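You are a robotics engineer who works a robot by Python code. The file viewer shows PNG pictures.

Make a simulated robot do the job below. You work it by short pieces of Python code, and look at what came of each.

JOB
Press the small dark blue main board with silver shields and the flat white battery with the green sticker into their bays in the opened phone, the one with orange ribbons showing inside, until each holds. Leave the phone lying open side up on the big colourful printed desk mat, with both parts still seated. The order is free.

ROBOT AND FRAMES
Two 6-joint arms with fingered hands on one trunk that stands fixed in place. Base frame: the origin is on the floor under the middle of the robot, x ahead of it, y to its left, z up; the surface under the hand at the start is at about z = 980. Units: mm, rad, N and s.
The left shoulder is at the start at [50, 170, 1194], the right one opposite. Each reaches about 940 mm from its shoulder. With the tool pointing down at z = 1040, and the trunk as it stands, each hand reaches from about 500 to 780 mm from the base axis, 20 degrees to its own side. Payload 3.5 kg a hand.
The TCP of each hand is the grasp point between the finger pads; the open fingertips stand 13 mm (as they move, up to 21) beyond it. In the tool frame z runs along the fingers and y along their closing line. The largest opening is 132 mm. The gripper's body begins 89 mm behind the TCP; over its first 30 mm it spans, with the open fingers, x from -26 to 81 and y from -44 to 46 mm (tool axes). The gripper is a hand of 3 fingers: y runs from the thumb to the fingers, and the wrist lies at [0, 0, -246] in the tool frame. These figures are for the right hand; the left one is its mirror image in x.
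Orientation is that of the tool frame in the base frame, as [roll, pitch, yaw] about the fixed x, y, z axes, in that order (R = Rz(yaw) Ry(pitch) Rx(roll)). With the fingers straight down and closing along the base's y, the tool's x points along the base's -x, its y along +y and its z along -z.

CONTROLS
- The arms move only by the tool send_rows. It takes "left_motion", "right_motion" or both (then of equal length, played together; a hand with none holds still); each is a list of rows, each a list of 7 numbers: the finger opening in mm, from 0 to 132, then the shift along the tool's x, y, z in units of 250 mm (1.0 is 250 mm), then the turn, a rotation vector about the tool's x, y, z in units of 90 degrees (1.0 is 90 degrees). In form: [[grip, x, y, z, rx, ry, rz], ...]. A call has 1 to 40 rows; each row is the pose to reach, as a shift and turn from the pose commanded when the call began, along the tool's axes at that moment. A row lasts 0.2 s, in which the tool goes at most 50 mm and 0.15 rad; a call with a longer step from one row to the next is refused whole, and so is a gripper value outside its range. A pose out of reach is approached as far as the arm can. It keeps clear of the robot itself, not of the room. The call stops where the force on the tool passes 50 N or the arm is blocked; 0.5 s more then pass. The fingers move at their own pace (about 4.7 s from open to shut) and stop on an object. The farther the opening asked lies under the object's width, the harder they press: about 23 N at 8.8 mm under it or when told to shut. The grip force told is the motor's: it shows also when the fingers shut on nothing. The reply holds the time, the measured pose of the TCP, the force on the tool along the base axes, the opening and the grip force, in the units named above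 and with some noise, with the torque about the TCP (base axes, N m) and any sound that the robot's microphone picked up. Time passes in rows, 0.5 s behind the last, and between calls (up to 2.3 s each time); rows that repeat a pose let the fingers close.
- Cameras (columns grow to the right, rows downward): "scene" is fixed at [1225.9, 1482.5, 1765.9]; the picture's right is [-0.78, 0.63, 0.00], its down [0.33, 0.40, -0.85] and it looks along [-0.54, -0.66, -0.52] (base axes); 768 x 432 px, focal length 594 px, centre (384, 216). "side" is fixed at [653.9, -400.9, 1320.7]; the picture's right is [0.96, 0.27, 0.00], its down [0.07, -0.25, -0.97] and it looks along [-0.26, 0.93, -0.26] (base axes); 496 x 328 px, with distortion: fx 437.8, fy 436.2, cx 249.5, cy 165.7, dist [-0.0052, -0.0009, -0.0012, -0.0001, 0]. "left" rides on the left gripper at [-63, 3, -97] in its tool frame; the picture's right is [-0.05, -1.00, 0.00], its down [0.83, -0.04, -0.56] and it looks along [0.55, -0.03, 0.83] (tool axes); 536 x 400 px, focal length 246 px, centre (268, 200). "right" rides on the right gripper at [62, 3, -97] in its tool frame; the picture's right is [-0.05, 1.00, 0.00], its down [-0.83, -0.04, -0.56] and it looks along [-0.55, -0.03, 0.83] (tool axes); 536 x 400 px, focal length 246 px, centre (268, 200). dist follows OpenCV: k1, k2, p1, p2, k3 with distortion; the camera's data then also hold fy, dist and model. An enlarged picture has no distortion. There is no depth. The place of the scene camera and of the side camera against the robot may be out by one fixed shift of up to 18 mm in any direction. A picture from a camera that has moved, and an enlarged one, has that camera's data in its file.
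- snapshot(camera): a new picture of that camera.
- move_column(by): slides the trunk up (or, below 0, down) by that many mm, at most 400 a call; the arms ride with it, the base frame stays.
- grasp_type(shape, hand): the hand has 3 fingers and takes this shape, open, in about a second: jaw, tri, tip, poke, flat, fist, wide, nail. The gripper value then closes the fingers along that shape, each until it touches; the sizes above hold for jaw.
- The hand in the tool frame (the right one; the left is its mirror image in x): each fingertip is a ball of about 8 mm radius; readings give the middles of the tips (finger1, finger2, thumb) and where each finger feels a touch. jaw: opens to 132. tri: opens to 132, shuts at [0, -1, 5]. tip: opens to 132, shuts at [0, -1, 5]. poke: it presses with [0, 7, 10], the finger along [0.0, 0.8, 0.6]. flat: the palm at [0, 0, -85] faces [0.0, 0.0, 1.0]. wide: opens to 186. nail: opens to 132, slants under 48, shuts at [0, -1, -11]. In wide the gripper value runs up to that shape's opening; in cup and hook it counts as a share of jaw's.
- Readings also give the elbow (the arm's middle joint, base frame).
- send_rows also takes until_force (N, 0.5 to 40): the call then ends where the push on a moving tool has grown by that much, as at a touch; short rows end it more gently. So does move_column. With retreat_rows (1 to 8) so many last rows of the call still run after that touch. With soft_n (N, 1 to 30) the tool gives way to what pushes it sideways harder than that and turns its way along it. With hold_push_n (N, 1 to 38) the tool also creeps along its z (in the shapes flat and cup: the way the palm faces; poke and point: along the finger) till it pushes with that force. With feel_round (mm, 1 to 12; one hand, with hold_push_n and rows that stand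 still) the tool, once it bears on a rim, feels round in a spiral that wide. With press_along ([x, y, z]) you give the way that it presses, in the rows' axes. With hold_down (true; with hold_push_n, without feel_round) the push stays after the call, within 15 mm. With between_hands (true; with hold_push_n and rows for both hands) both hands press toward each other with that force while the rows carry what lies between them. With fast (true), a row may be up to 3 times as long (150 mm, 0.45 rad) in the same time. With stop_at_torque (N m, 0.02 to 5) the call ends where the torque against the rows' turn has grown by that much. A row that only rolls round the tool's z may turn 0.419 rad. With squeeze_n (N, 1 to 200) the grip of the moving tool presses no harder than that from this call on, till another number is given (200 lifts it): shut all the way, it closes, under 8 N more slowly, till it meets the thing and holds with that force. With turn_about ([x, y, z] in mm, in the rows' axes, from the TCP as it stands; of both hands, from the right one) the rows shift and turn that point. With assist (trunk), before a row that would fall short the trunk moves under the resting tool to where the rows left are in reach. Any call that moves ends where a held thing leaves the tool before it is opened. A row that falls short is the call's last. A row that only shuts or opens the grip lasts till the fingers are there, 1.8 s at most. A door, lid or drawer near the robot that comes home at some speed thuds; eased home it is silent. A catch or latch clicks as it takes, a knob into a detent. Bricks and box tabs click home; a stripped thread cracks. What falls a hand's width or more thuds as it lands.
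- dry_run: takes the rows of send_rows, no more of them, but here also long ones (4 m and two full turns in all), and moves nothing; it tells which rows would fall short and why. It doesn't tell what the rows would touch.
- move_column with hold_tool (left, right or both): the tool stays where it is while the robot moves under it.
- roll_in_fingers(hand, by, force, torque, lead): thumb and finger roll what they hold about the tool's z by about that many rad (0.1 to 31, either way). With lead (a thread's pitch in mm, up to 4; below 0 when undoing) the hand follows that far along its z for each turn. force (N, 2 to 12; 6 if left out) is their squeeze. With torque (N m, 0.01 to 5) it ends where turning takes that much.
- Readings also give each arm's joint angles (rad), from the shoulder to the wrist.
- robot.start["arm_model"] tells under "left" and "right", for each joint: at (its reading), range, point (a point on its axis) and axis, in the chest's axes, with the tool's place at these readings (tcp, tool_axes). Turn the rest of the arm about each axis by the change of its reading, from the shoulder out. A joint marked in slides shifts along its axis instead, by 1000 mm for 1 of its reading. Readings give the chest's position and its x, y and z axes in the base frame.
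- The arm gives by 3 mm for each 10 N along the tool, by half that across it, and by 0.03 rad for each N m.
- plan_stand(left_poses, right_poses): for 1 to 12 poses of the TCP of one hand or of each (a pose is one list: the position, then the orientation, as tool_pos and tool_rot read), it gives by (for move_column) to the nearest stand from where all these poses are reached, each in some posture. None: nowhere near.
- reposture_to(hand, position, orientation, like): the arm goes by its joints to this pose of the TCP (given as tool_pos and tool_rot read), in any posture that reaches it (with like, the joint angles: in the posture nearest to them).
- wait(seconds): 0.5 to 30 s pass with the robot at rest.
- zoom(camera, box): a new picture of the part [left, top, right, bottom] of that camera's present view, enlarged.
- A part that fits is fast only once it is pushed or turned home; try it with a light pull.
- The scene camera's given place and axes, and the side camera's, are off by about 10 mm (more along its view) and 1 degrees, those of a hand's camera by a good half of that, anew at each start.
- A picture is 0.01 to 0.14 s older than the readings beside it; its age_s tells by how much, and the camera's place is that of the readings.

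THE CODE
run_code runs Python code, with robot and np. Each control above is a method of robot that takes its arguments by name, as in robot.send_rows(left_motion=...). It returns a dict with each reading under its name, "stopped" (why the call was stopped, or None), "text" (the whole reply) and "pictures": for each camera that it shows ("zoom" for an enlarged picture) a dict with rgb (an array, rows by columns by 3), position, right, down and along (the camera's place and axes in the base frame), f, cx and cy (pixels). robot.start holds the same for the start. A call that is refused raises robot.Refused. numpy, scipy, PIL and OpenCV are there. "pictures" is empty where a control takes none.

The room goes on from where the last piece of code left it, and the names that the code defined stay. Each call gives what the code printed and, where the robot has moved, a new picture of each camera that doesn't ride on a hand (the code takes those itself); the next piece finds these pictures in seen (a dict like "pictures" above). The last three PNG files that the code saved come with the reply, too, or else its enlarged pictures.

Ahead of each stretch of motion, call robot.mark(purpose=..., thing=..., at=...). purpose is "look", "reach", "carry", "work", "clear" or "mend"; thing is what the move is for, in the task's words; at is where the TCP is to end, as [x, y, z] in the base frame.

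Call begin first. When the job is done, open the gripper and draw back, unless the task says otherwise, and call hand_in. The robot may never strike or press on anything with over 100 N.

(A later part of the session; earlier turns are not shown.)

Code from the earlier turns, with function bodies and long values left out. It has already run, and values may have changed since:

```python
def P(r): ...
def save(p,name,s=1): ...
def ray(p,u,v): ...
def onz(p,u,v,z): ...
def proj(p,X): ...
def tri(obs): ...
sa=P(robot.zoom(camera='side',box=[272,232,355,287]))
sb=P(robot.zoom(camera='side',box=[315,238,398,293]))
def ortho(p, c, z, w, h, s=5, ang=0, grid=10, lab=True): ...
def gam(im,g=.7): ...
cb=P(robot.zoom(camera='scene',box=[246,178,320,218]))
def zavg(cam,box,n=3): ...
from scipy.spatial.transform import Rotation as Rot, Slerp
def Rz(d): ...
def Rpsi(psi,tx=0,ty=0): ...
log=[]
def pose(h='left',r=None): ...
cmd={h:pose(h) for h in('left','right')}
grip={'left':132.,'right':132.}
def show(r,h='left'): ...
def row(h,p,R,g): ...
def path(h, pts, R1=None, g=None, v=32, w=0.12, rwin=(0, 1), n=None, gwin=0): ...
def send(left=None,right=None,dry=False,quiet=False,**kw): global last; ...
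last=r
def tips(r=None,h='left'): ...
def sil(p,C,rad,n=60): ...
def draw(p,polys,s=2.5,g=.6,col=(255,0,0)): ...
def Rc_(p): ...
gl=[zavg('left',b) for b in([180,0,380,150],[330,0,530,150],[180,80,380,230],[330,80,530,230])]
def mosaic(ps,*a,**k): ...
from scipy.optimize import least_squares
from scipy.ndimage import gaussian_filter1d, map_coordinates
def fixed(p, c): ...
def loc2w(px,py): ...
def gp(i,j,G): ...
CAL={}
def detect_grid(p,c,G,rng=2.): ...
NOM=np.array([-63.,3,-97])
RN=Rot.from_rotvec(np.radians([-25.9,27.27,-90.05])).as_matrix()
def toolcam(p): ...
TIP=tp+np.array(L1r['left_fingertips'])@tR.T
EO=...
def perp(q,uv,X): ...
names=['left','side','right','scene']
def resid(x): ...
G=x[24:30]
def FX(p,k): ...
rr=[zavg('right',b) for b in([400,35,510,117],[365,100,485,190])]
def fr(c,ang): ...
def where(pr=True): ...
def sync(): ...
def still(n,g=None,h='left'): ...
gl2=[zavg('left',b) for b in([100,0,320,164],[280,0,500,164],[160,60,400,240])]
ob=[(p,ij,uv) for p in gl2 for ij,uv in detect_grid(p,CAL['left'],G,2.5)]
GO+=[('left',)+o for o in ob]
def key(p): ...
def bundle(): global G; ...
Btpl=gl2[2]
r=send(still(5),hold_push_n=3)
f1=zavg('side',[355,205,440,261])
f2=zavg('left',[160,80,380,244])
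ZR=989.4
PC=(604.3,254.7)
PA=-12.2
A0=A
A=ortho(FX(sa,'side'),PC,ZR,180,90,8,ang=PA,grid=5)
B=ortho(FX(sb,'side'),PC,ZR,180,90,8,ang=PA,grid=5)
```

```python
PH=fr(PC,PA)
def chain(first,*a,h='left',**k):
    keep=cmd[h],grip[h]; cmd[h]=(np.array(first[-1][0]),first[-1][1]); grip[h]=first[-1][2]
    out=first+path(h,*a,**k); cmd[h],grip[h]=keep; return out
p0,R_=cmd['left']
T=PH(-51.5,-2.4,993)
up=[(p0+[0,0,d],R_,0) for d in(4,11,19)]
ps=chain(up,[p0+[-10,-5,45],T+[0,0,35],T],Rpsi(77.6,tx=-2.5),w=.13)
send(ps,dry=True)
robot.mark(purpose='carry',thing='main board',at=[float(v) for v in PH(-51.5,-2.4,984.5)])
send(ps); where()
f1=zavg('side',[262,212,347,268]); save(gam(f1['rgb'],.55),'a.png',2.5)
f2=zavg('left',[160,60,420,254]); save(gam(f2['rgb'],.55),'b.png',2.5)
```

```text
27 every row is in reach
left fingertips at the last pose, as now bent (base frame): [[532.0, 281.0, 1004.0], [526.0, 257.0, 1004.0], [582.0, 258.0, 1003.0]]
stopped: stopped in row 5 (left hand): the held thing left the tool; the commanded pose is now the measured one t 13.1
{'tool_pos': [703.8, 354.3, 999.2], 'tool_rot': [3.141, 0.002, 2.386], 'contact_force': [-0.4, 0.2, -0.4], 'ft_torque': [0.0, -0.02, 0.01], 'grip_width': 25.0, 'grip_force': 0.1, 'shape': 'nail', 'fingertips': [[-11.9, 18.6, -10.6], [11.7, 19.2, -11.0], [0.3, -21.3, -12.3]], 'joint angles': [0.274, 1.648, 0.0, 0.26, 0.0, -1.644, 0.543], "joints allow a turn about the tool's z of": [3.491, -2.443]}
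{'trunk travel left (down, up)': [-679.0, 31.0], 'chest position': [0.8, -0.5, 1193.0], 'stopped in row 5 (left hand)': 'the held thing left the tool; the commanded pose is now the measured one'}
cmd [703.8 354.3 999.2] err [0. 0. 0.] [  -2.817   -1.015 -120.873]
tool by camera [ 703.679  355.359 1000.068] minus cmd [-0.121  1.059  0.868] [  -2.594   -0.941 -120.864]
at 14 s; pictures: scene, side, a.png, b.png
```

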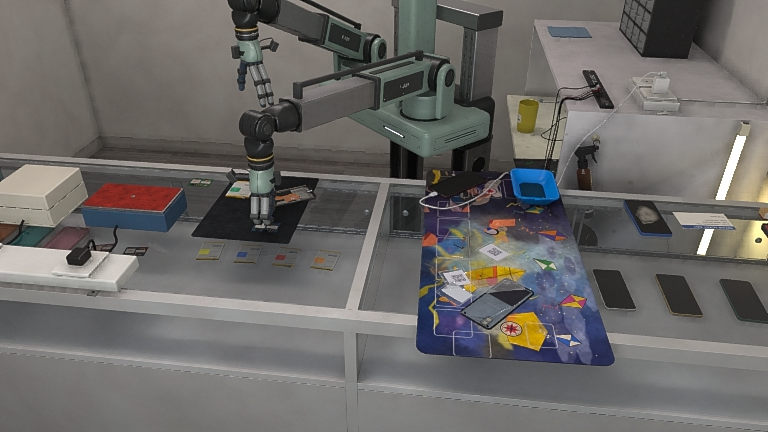

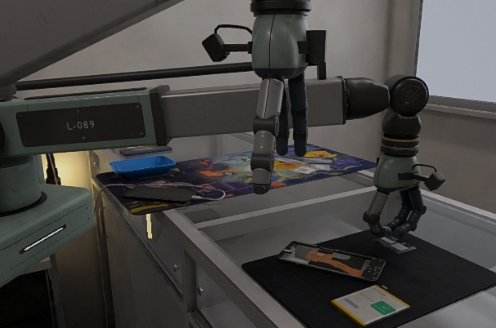

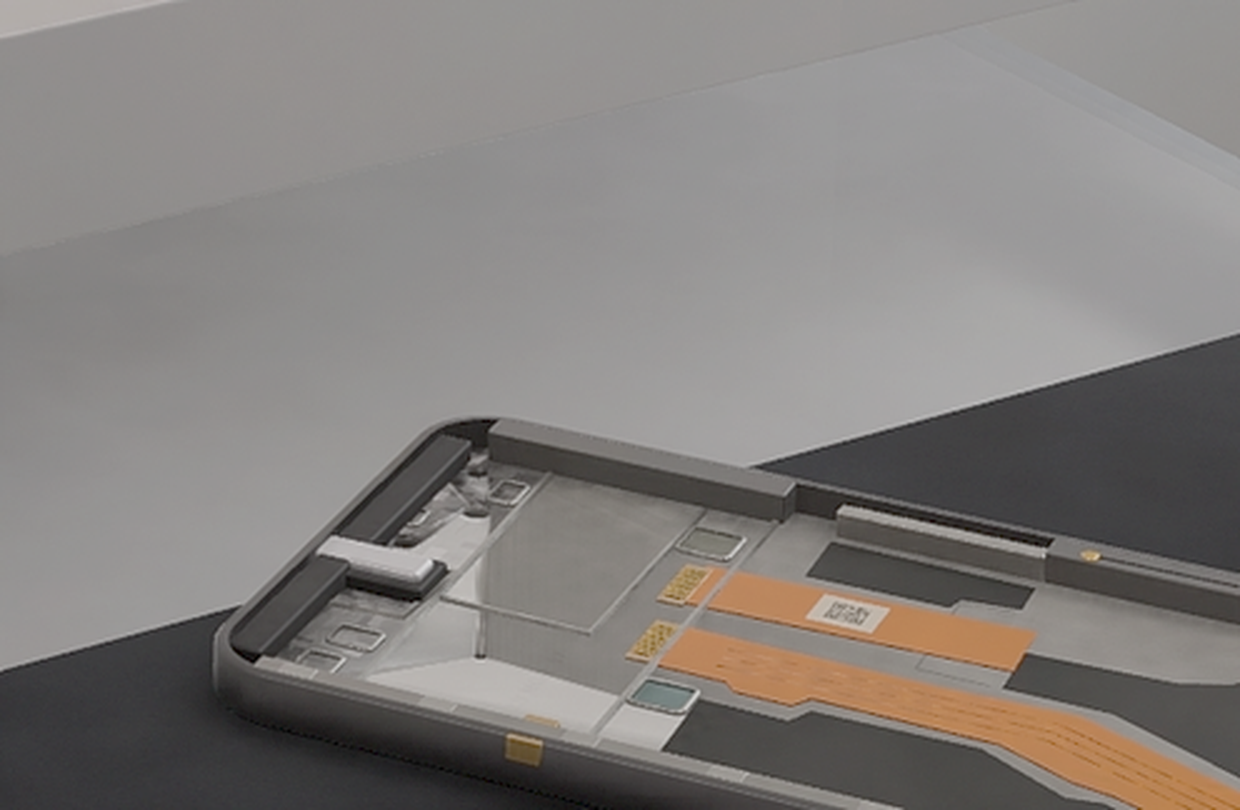

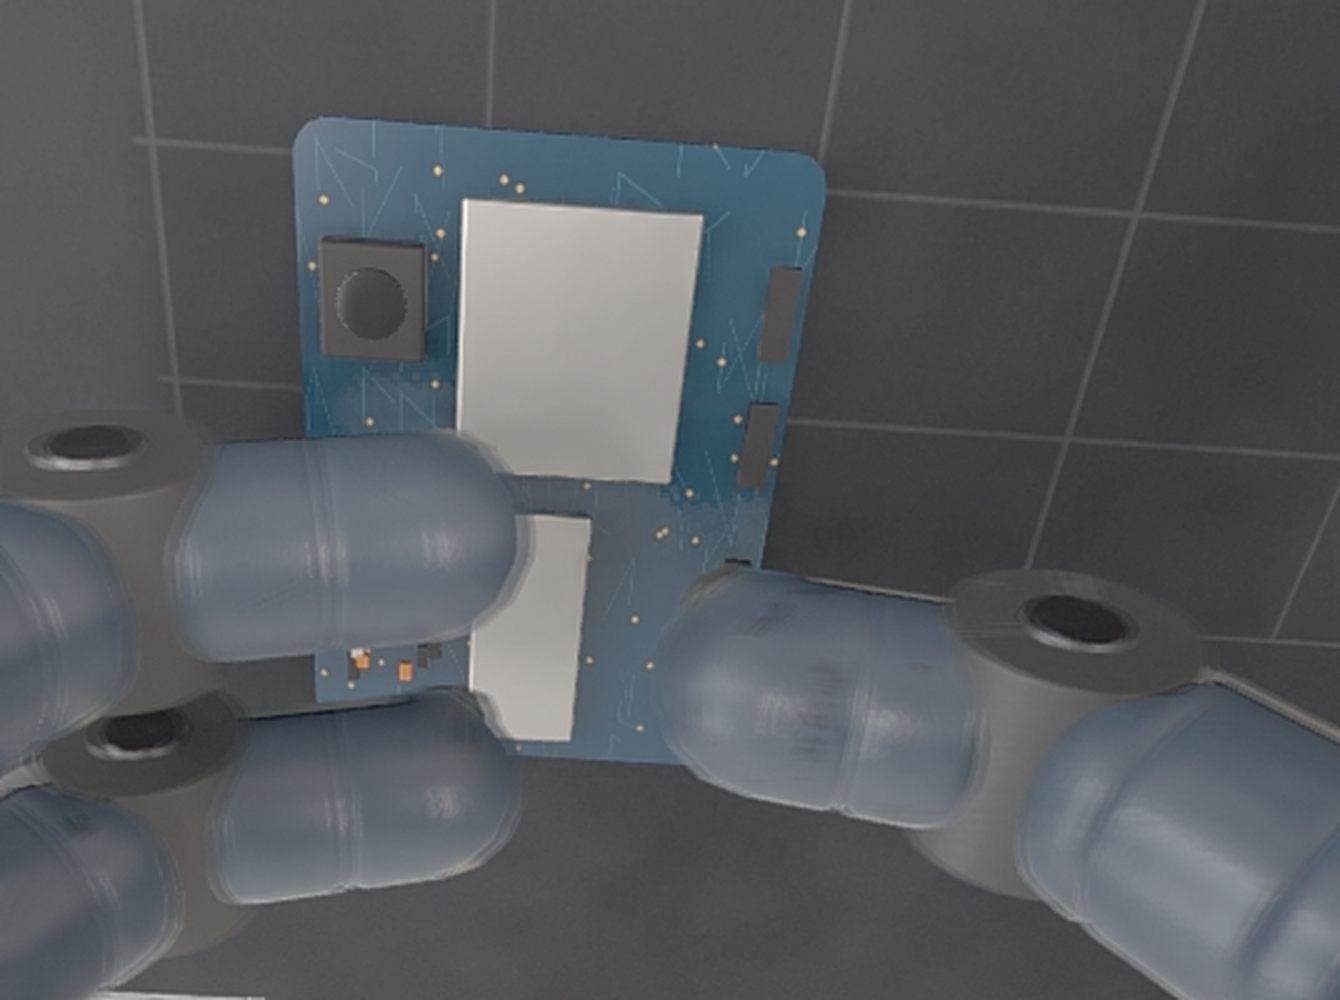

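```python
t,R=where(False); cmd['left']=(t,R); print(t,np.degrees(Rot.from_matrix(R@Rpsi(-45).T).as_rotvec()))
f2=zavg('left',[160,60,420,254],1)
save(gam(ortho(FX(f2,'left'),(706.7,352.6),983.5,80,60,12,ang=-44.9,grid=5)),'c.png')
f1=zavg('side',[366,212,426,252],1); save(gam(f1['rgb'],.5),'a.png',2.5)
f3=zavg('scene',[242,208,290,235],1); save(gam(f3['rgb'],.55),'b.png',1.5)
for r in log: print(r['left_fingertips'],r.get('left_touch'),r['left_tool_rot'])
```

```text
[ 703.768  355.357 1000.072] [ 0.089 -0.235  1.729]
[[-12.2, 31.3, -10.7], [12.2, 32.5, -11.3], [-0.1, -33.7, -12.3]] None [3.138, 0.001, 2.356]
[[-12.2, 31.3, -10.7], [12.2, 32.5, -11.3], [-0.1, -33.7, -12.3]] None [3.138, 0.001, 2.356]
[[-12.2, 31.3, -10.7], [12.2, 32.5, -11.3], [-0.1, -33.7, -12.3]] None [3.138, 0.001, 2.356]
[[-12.2, 31.3, -10.7], [12.2, 32.5, -11.3], [-0.1, -33.7, -12.3]] [[-10.7, 28.3, -3.1], [11.1, 27.7, -3.0], None] [3.136, 0.001, 2.356]
[[-11.4, 26.4, -10.7], [12.7, 25.7, -10.2], [-0.3, -28.1, -10.8]] [[-10.6, 21.9, -3.0], [12.0, 22.2, -2.9], [0.3, -23.6, -3.8]] [3.138, 0.001, 2.356]
[[-11.9, 18.6, -10.6], [11.7, 19.2, -11.0], [0.3, -21.3, -12.3]] None [3.141, 0.002, 2.386]
at 14 s; pictures: c.png, a.png, b.png
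```

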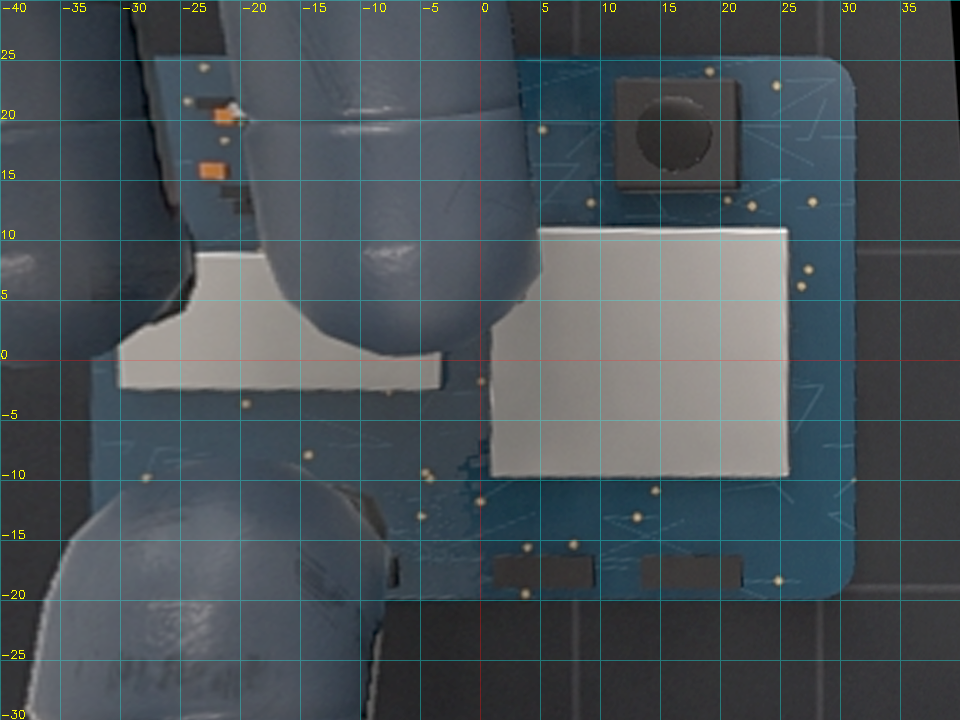

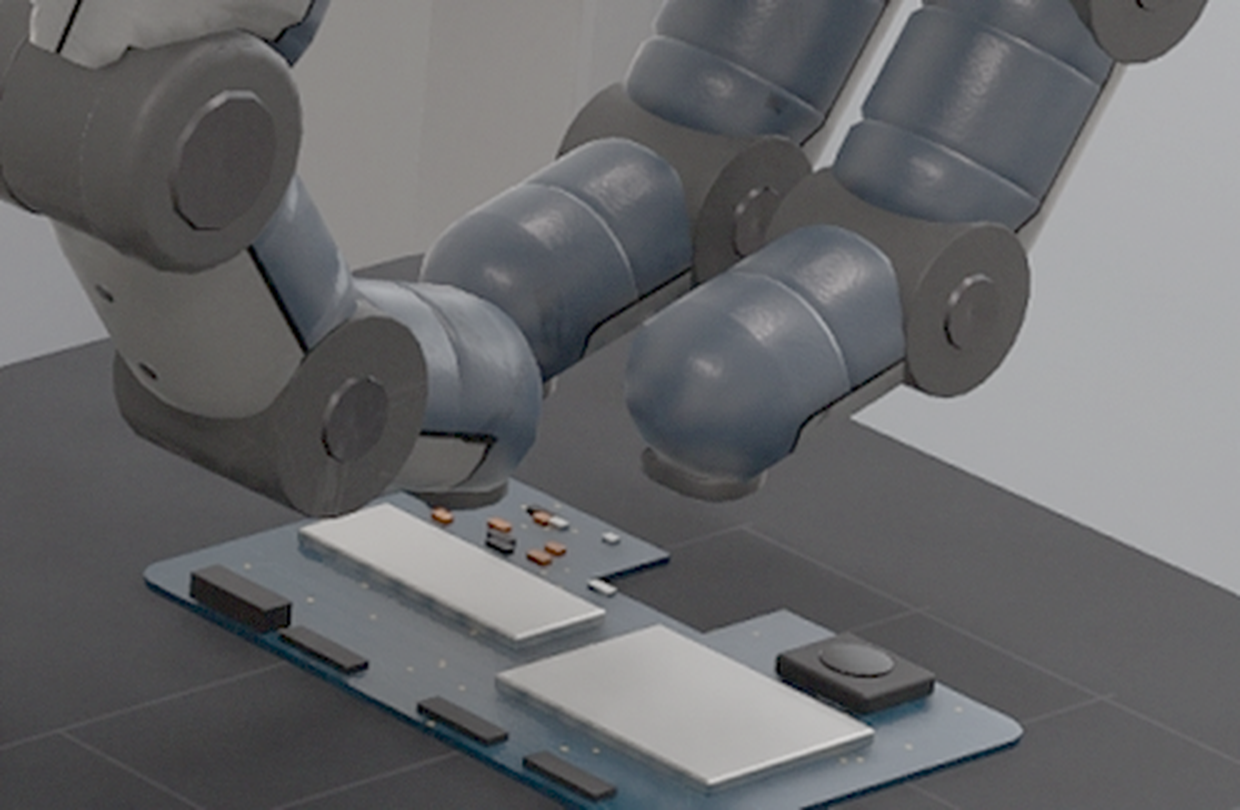

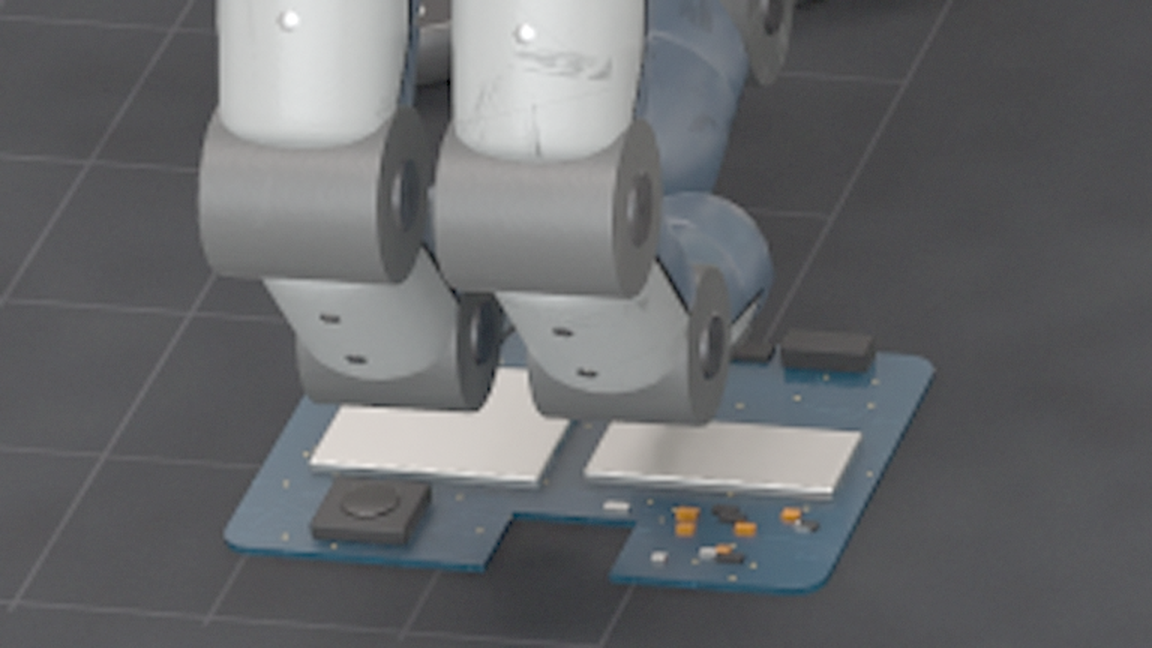

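```python
def line_obs(q,rng):
    gray=q['rgb'].astype(float).mean(2); H,W=gray.shape; R=Rz(G[3]); out=[]
    t=np.arange(-rng-2,rng+2.01,.1); s_=np.arange(-2.5,2.51,.25)
    cand=[(gp(i,j+f,G),R[:,0],R[:,1]) for i in range(9) for j in range(10) for f in(.25,.5,.75)]+[(gp(i+f,j,G),R[:,1],R[:,0]) for i in range(8) for j in range(11) for f in(.33,.67)]
    for X,n,a in cand:
        if (X-q['position'])@q['along']<30: continue
        uv=proj(q,(X+t[None,:,None]*n+s_[:,None,None]*a).reshape(-1,3))
        if uv.min()<2 or uv[:,0].max()>W-2 or uv[:,1].max()>H-2: continue
        im=map_coordinates(gray,[uv[:,1]-.5,uv[:,0]-.5],order=1).reshape(len(s_),-1)
        m=np.median(im); pr=im.mean(0)
        if m>75 or im.max()>2.3*m+12: continue
        s=gaussian_filter1d(pr,2.)-gaussian_filter1d(pr,10); kk=np.argmax(np.where(np.abs(t)<=rng,s,-99)); far=np.abs(t-t[kk])>1.2
        if s[kk]<max(.8,3.5*s[far].max()) or abs(t[kk])>rng-.15 or np.ptp(pr[far])>.22*m+1: continue
        o=t[kk]+.05*(s[kk-1]-s[kk+1])/(s[kk-1]-2*s[kk]+s[kk+1])
        out.append((X,n,proj(q,X+o*n)))
    return out
def locate(ps,k='left',pr=True):
    e=np.zeros(6)
    for rng in(3.5,1.):
        ob=[(p,line_obs(fixed(p,CAL[k]+e),rng)) for p in ps]
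        def res(e):
            r=[]
            for p,oo in ob:
                q=fixed(p,CAL[k]+e); r+=[(onz(q,*uv,G[2])-X)@n/.06 for X,n,uv in oo]
            return np.r_[r,e[:3]/1.,e[3:]/.15]
        so=least_squares(res,e,loss='soft_l1'); so=least_squares(res,so.x,loss='cauchy'); e=so.x
    q=fixed(ps[0],CAL[k]+e)
    Rn=Rc_(q)@Rot.from_rotvec(np.radians(CAL[k][3:])).as_matrix().T; R=Rn@RN.T; t=q['position']-Rn@CAL[k][:3]-R@NOM
    if pr: print('lines',len(so.fun)-6,'med',round(np.median(np.abs(so.fun))*.06,3),'e',e,'sd',np.sqrt(np.diag(np.linalg.inv(so.jac.T@so.jac))))
    return [fixed(p,CAL[k]+e) for p in ps],t,R
for ps_ in(gl,gl2,[f2]):
    qs,t,R=locate(ps_); print(t,np.degrees(Rot.from_matrix(Rpsi(-45).T@R).as_rotvec()))
def look(n=2):
    ps=[zavg('left',b,n) for b in([160,60,400,240],[0,0,280,209],[256,0,536,209],[130,180,420,396])]
    qs,t,R=locate(ps); print('tool by grid',t,'minus cmd',t-cmd['left'][0],'turn (tool axes)',np.degrees(Rot.from_matrix(cmd['left'][1].T@R).as_rotvec()))
    return qs,t,R
cmd['left']=pose()
qs,t,R=look()
save(gam(ortho(qs[0],(706.7,352.6),983.5,80,60,12,ang=-44.9,grid=5)),'c.png')
```

```text
lines 115 med 0.006 e [ 0.374 -0.349 -0.082 -0.102 -0.032  0.003] sd [0.126 0.129 0.058 0.05  0.042 0.022]
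[ 710.26   348.666 1030.791] [-0.272  0.043  0.08 ]
lines 45 med 0.005 e [ 0.043  0.088 -0.116 -0.032 -0.158 -0.099] sd [0.157 0.179 0.082 0.111 0.073 0.044]
[704.79  354.346 980.591] [-0.256  0.061  0.079]
lines 25 med 0.007 e [ 1.513 -1.453 -0.24  -0.02   0.06  -0.028] sd [0.261 0.234 0.109 0.117 0.11  0.046]
[703.719 353.272 999.48 ] [-0.194 -0.085 -1.785]
lines 73 med 0.009 e [ 1.559 -1.622 -0.294 -0.113  0.045 -0.037] sd [0.116 0.116 0.062 0.058 0.049 0.023]
tool by grid [703.717 353.254 999.52 ] minus cmd [-0.083 -1.046  0.32 ] turn (tool axes) [-0.172  0.121 -0.077]
at 14 s; pictures: c.png
```

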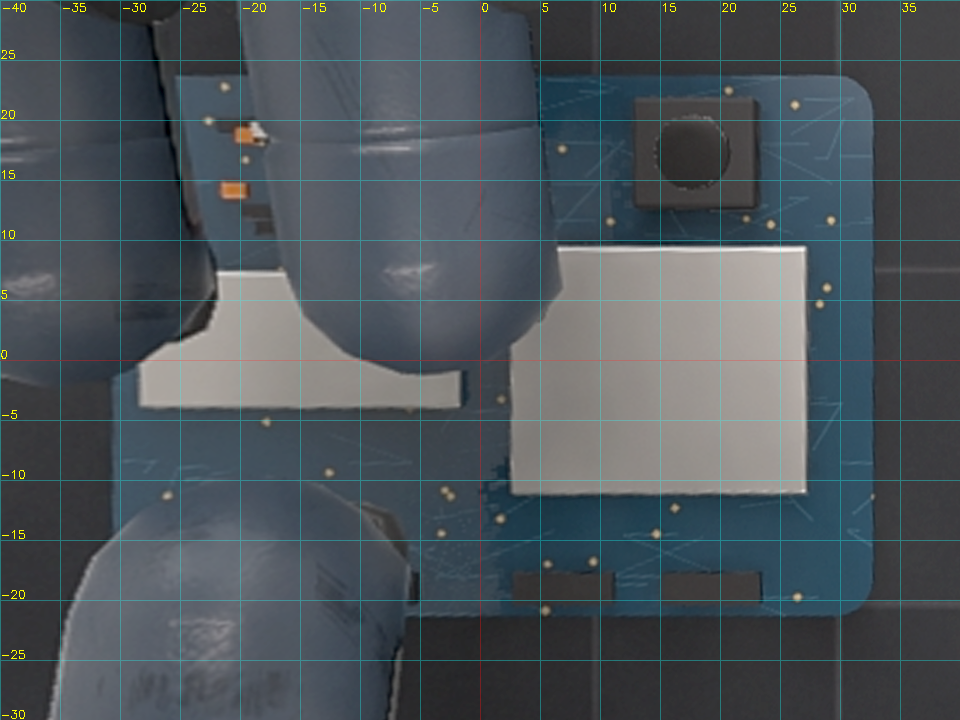

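```python
OFFR=Rot.from_rotvec(np.radians([-.26,.05,.08])).as_matrix()
def send(left=None,right=None,dry=False,quiet=False,**kw):
    global last
    a={}
    for h,ps in(('left',left),('right',right)):
        if ps: a[h+'_motion']=[row(h,*q) for q in ps]
    if dry:
        r=robot.dry_run(**a); print(len(left or right),r['text']); return r
    r=robot.send_rows(**a,**kw); last=r; log.append(r)
    for h,ps in(('left',left),('right',right)):
        if ps:
            grip[h]=ps[-1][2]
            if r['stopped']: cmd[h]=pose(h)
            elif 'hold_push_n' in kw: cmd[h]=(pose(h)[0],ps[-1][1])
            else: cmd[h]=(np.array(ps[-1][0]),ps[-1][1])
            if not quiet: show(r,h); print('cmd',cmd[h][0])
    return r
cmd['left']=(t,R@OFFR.T)
BO=fr((706.7,352.6),-44.9)
T=BO(-1.3,1.9,982.0)
robot.mark(purpose='mend',thing='main board',at=[float(T[0]),float(T[1]),980.])
send(chain(still(1,46),[T+[0,0,8],T],Rpsi(-44.9,tx=-1.0),n=5))
send(still(7),hold_push_n=4)
qs,t,R=look(); cmd['left']=(t,cmd['left'][1])
f1=zavg('side',[356,212,430,261]); save(gam(f1['rgb'],.5),'a.png',2.5)
save(gam(qs[0]['rgb'],.55),'b.png',2)
```

```text
stopped: None t 16.0
{'tool_pos': [708.9, 355.9, 981.4], 'tool_rot': [3.124, 0.002, 2.361], 'contact_force': [0.5, 0.2, 0.0], 'ft_torque': [0.0, 0.0, -0.02], 'grip_width': 43.4, 'grip_force': 0.1, 'shape': 'nail', 'fingertips': [[-11.7, 30.4, -11.3], [12.1, 31.5, -11.1], [-0.2, -32.2, -12.1]], 'joint angles': [0.272, 1.621, 0.0, 0.26, -0.009, -1.606, 0.518], "joints allow a turn about the tool's z of": [3.491, -2.443]}
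{'trunk travel left (down, up)': [-679.0, 31.0], 'chest position': [0.9, -0.5, 1193.0]}
cmd [707.12  354.863 982.   ]
stopped: None t 17.6
{'tool_pos': [706.6, 356.0, 980.2], 'tool_rot': [3.126, 0.003, 2.361], 'contact_force': [-1.3, -0.7, 5.2], 'mean force': [-0.1, -0.38, 3.17], 'ft_torque': [-0.07, 0.05, 0.01], 'grip_width': 44.7, 'grip_force': 0.0, 'shape': 'nail', 'fingertips': [[-11.7, 30.4, -11.3], [12.1, 31.5, -11.1], [-0.2, -32.2, -12.1]], 'touch': [None, None, [-0.4, -30.8, -3.7]], 'joint angles': [0.272, 1.62, 0.0, 0.26, -0.007, -1.604, 0.517], "joints allow a turn about the tool's z of": [3.491, -2.443]}
{'trunk travel left (down, up)': [-679.0, 31.0], 'chest position': [0.5, -0.8, 1193.0]}
cmd [706.6 356.  980.2]
lines 52 med 0.007 e [ 0.835 -1.047  0.421 -0.043 -0.049  0.01 ] sd [0.121 0.16  0.074 0.099 0.058 0.033]
tool by grid [707.161 355.055 979.845] minus cmd [ 0.561 -0.945 -0.355] turn (tool axes) [ 0.023  0.035 -0.2  ]
at 18 s; pictures: scene, side, a.png, b.png
```

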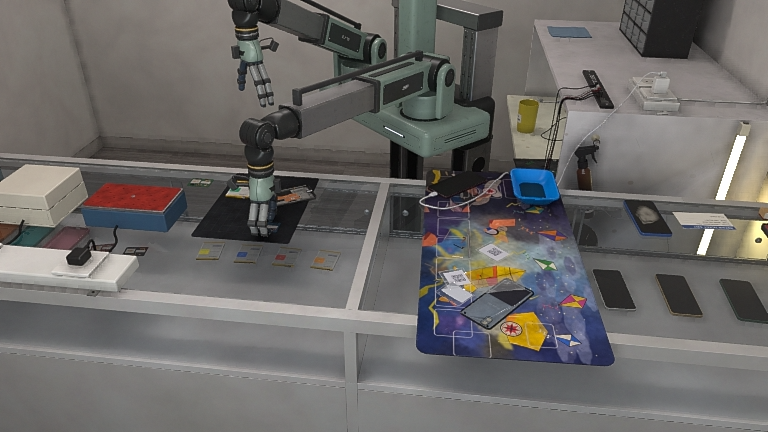

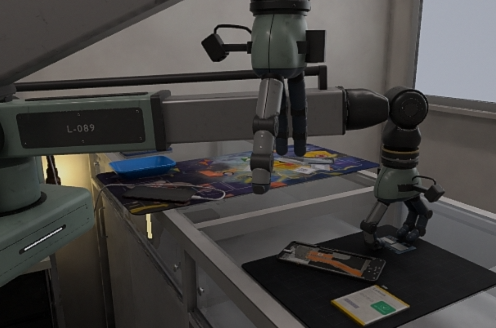

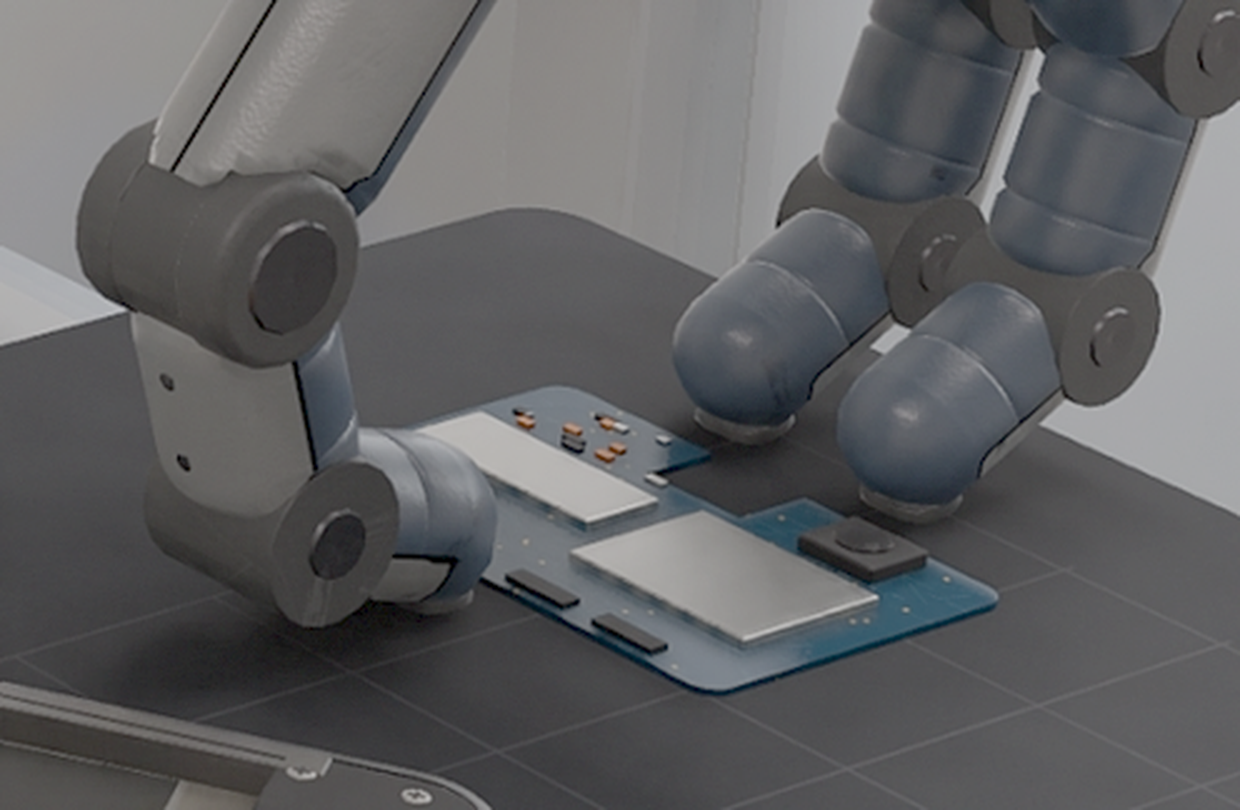

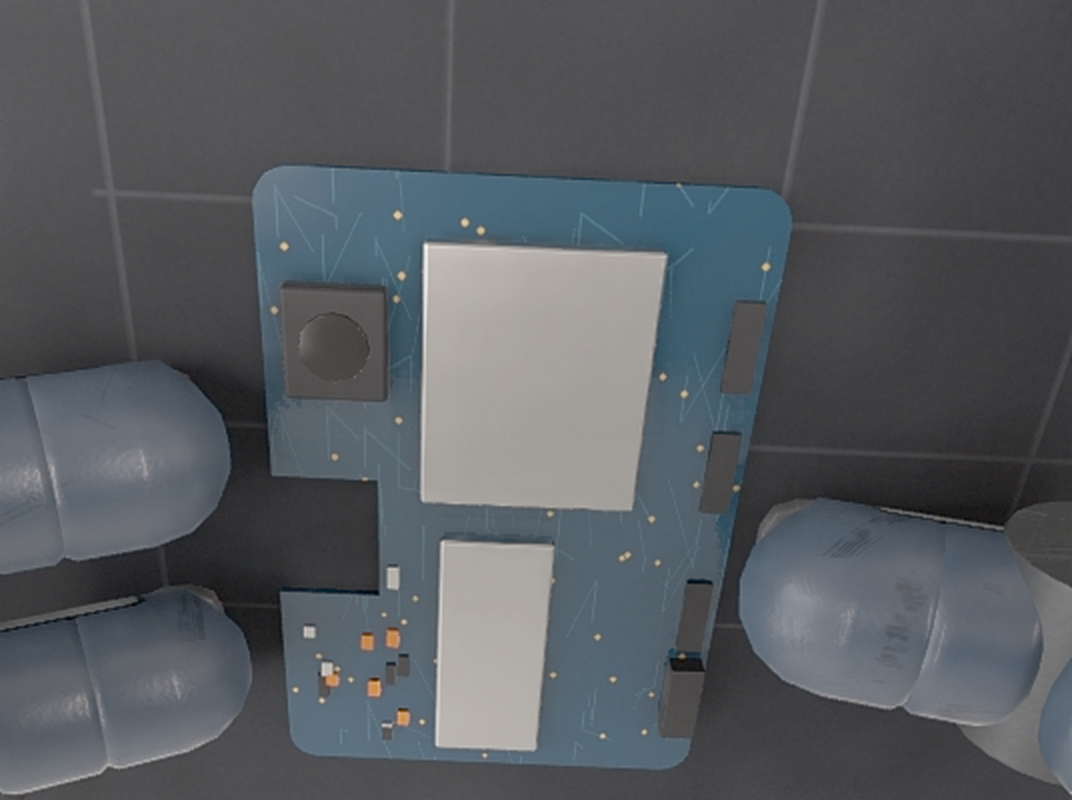

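```python
send(still(3,0),hold_push_n=5,squeeze_n=5)
qs,t,R=look(); cmd['left']=(t,cmd['left'][1])
f1=zavg('side',[356,212,430,261]); save(gam(f1['rgb'],.5),'a.png',2.5)
save(gam(qs[0]['rgb'],.55),'b.png',2)
f3=zavg('scene',[242,211,290,238],3); save(gam(f3['rgb'],.55),'c.png',1.5)
```

```text
stopped: None t 19.0
{'tool_pos': [706.9, 356.4, 980.1], 'tool_rot': [3.122, 0.002, 2.362], 'contact_force': [0.7, 0.9, 5.4], 'mean force': [0.75, 0.14, 4.4], 'ft_torque': [-0.02, 0.0, 0.0], 'grip_width': 37.4, 'grip_force': 5.4, 'shape': 'nail', 'fingertips': [[-11.9, 25.5, -11.1], [11.5, 26.7, -10.7], [-0.4, -27.0, -12.2]], 'touch': [[-10.6, 22.6, -3.2], [11.4, 22.5, -2.6], [-0.4, -24.3, -4.1]], 'joint angles': [0.272, 1.62, 0.0, 0.26, -0.009, -1.602, 0.518], "joints allow a turn about the tool's z of": [3.491, -2.443]}
{'trunk travel left (down, up)': [-679.0, 31.0], 'chest position': [0.5, -0.7, 1193.0]}
cmd [706.9 356.4 980.1]
lines 49 med 0.007 e [ 0.612 -0.368 -0.553 -0.014 -0.082 -0.107] sd [0.122 0.146 0.074 0.092 0.058 0.034]
tool by grid [707.581 355.476 979.756] minus cmd [ 0.681 -0.924 -0.344] turn (tool axes) [-0.165  0.056 -0.209]
at 19 s; pictures: scene, side, a.png, b.png, c.png
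```

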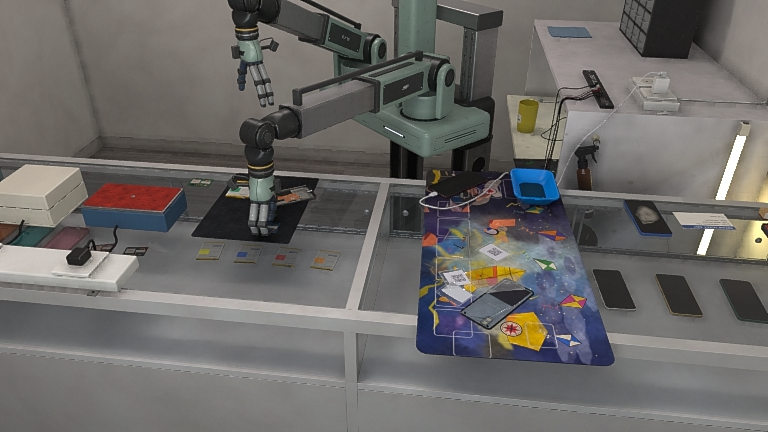

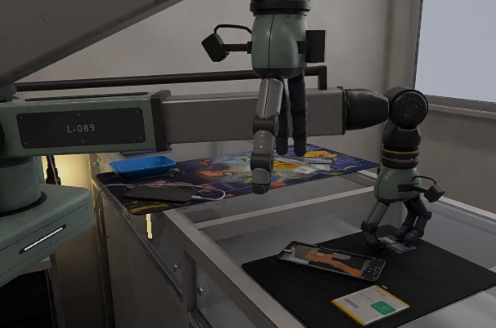

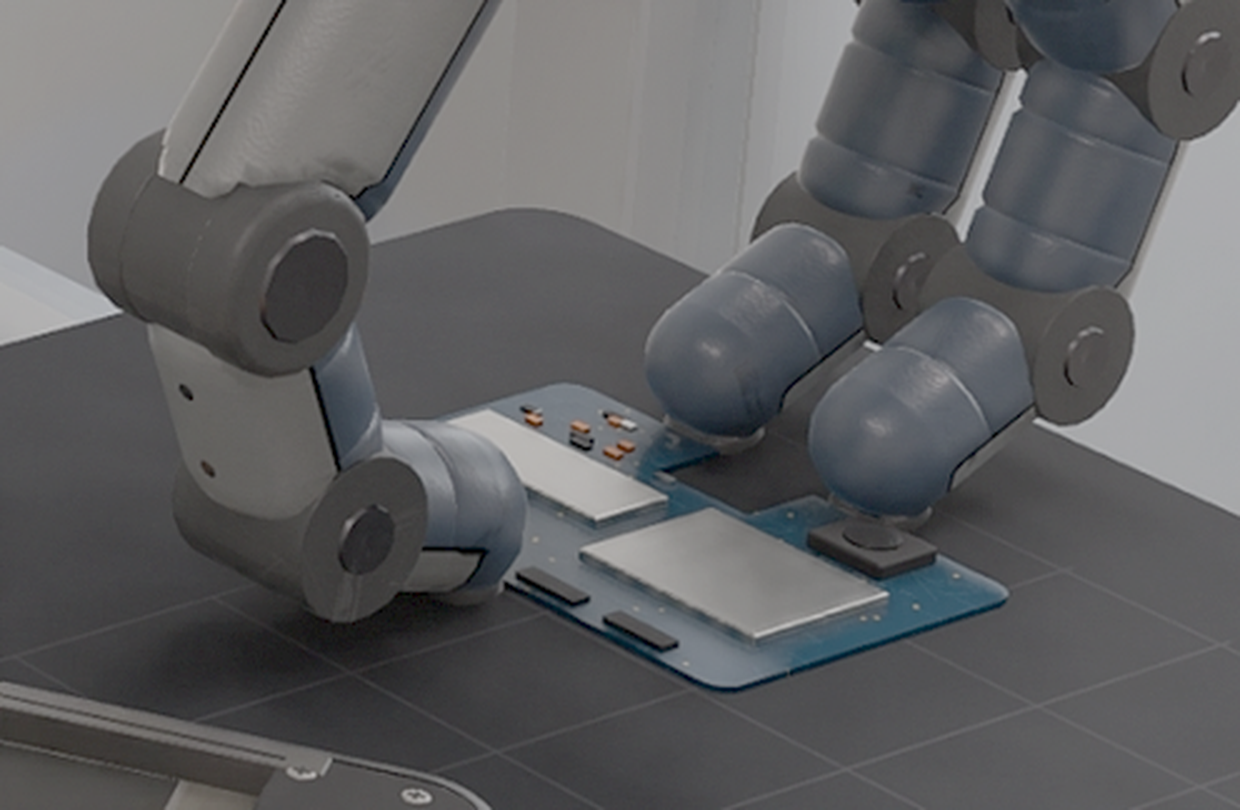

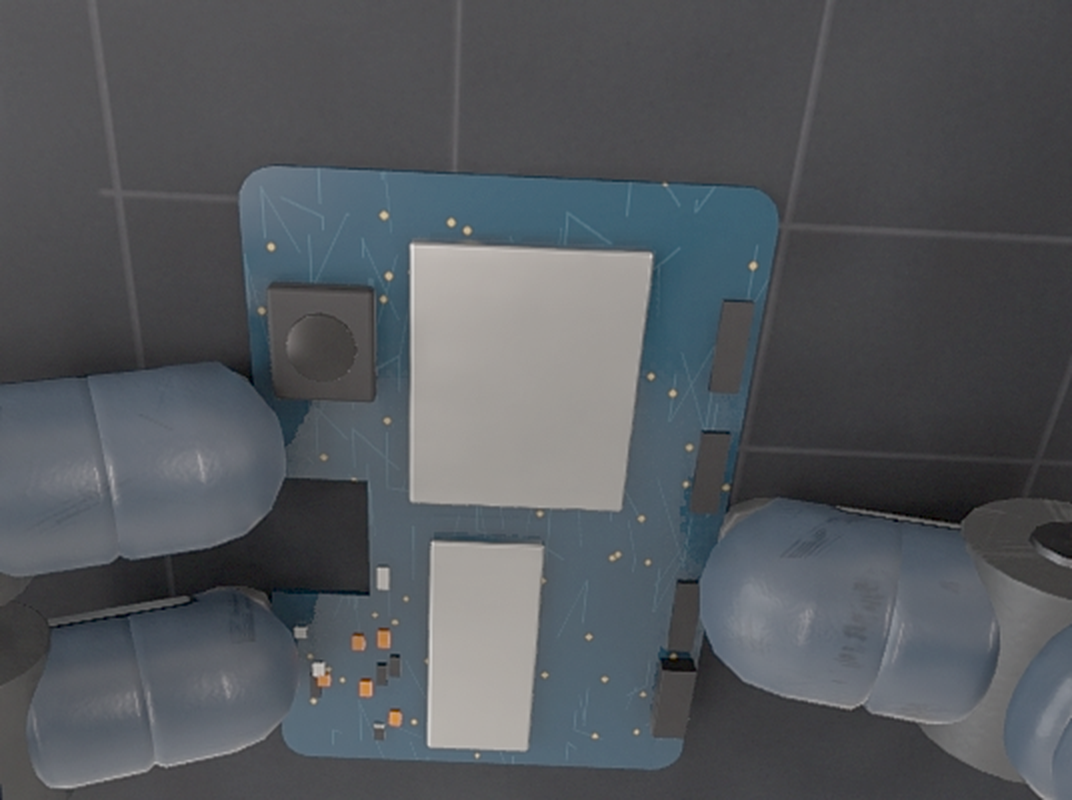

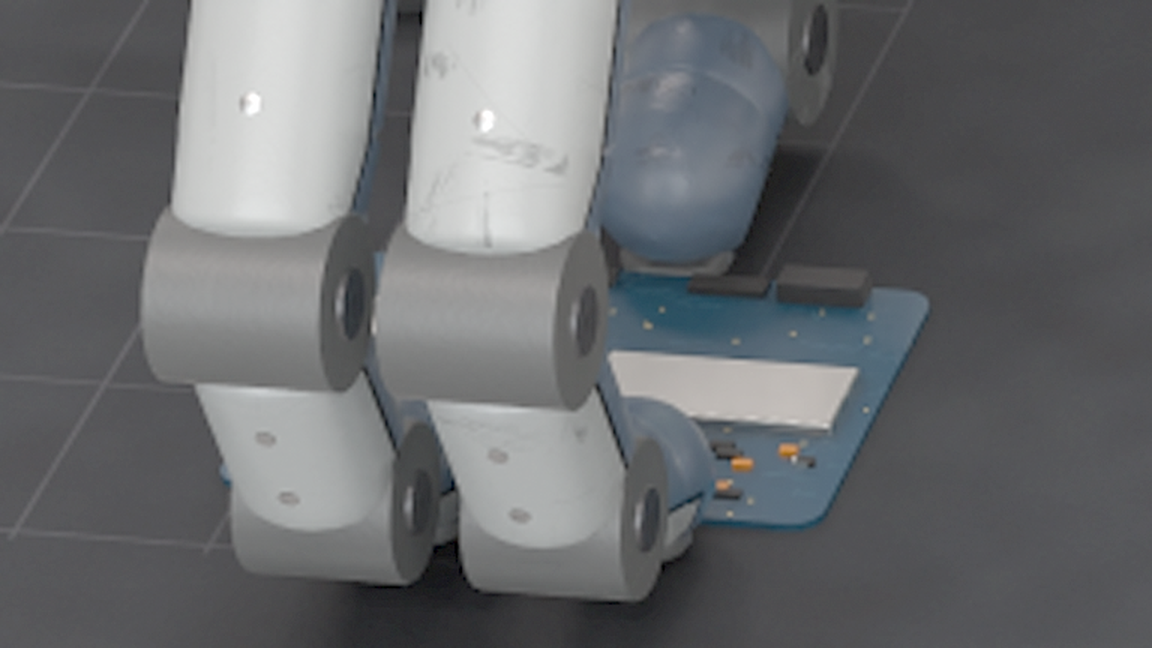

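```python
robot.mark(purpose='carry',thing='main board',at=[float(v) for v in PH(-51.5,-2.4,984.5)])
p0,R_=cmd['left']
send([(p0+[0,0,d],R_,0) for d in(1,2.5,5,9,14,18)])
qs,t,R=look(1)
f1=zavg('side',[356,208,430,257],1); save(gam(f1['rgb'],.5),'a.png',2.5)
save(gam(qs[0]['rgb'],.55),'b.png',2)
```

```text
stopped: None t 20.8
{'tool_pos': [708.9, 357.2, 995.6], 'tool_rot': [3.121, 0.001, 2.352], 'contact_force': [-0.2, 0.6, -0.4], 'ft_torque': [-0.02, 0.0, -0.03], 'grip_width': 35.8, 'grip_force': 5.5, 'shape': 'nail', 'fingertips': [[-11.7, 26.3, -10.1], [11.5, 26.7, -10.7], [-0.4, -27.0, -12.2]], 'touch': [[-11.8, 22.0, -2.9], [12.0, 22.1, -2.8], [-0.5, -22.4, -2.6]], 'joint angles': [0.272, 1.642, 0.0, 0.26, -0.009, -1.625, 0.51], "joints allow a turn about the tool's z of": [3.491, -2.443]}
{'trunk travel left (down, up)': [-679.0, 31.0], 'chest position': [0.9, -0.5, 1193.0]}
cmd [707.581 355.476 997.756]
lines 62 med 0.009 e [ 0.666  0.914 -0.174 -0.066 -0.078 -0.06 ] sd [0.104 0.122 0.058 0.061 0.046 0.022]
tool by grid [707.358 355.413 995.314] minus cmd [-0.222 -0.063 -2.442] turn (tool axes) [-0.139  0.02   0.284]
at 21 s; pictures: scene, side, a.png, b.png
```

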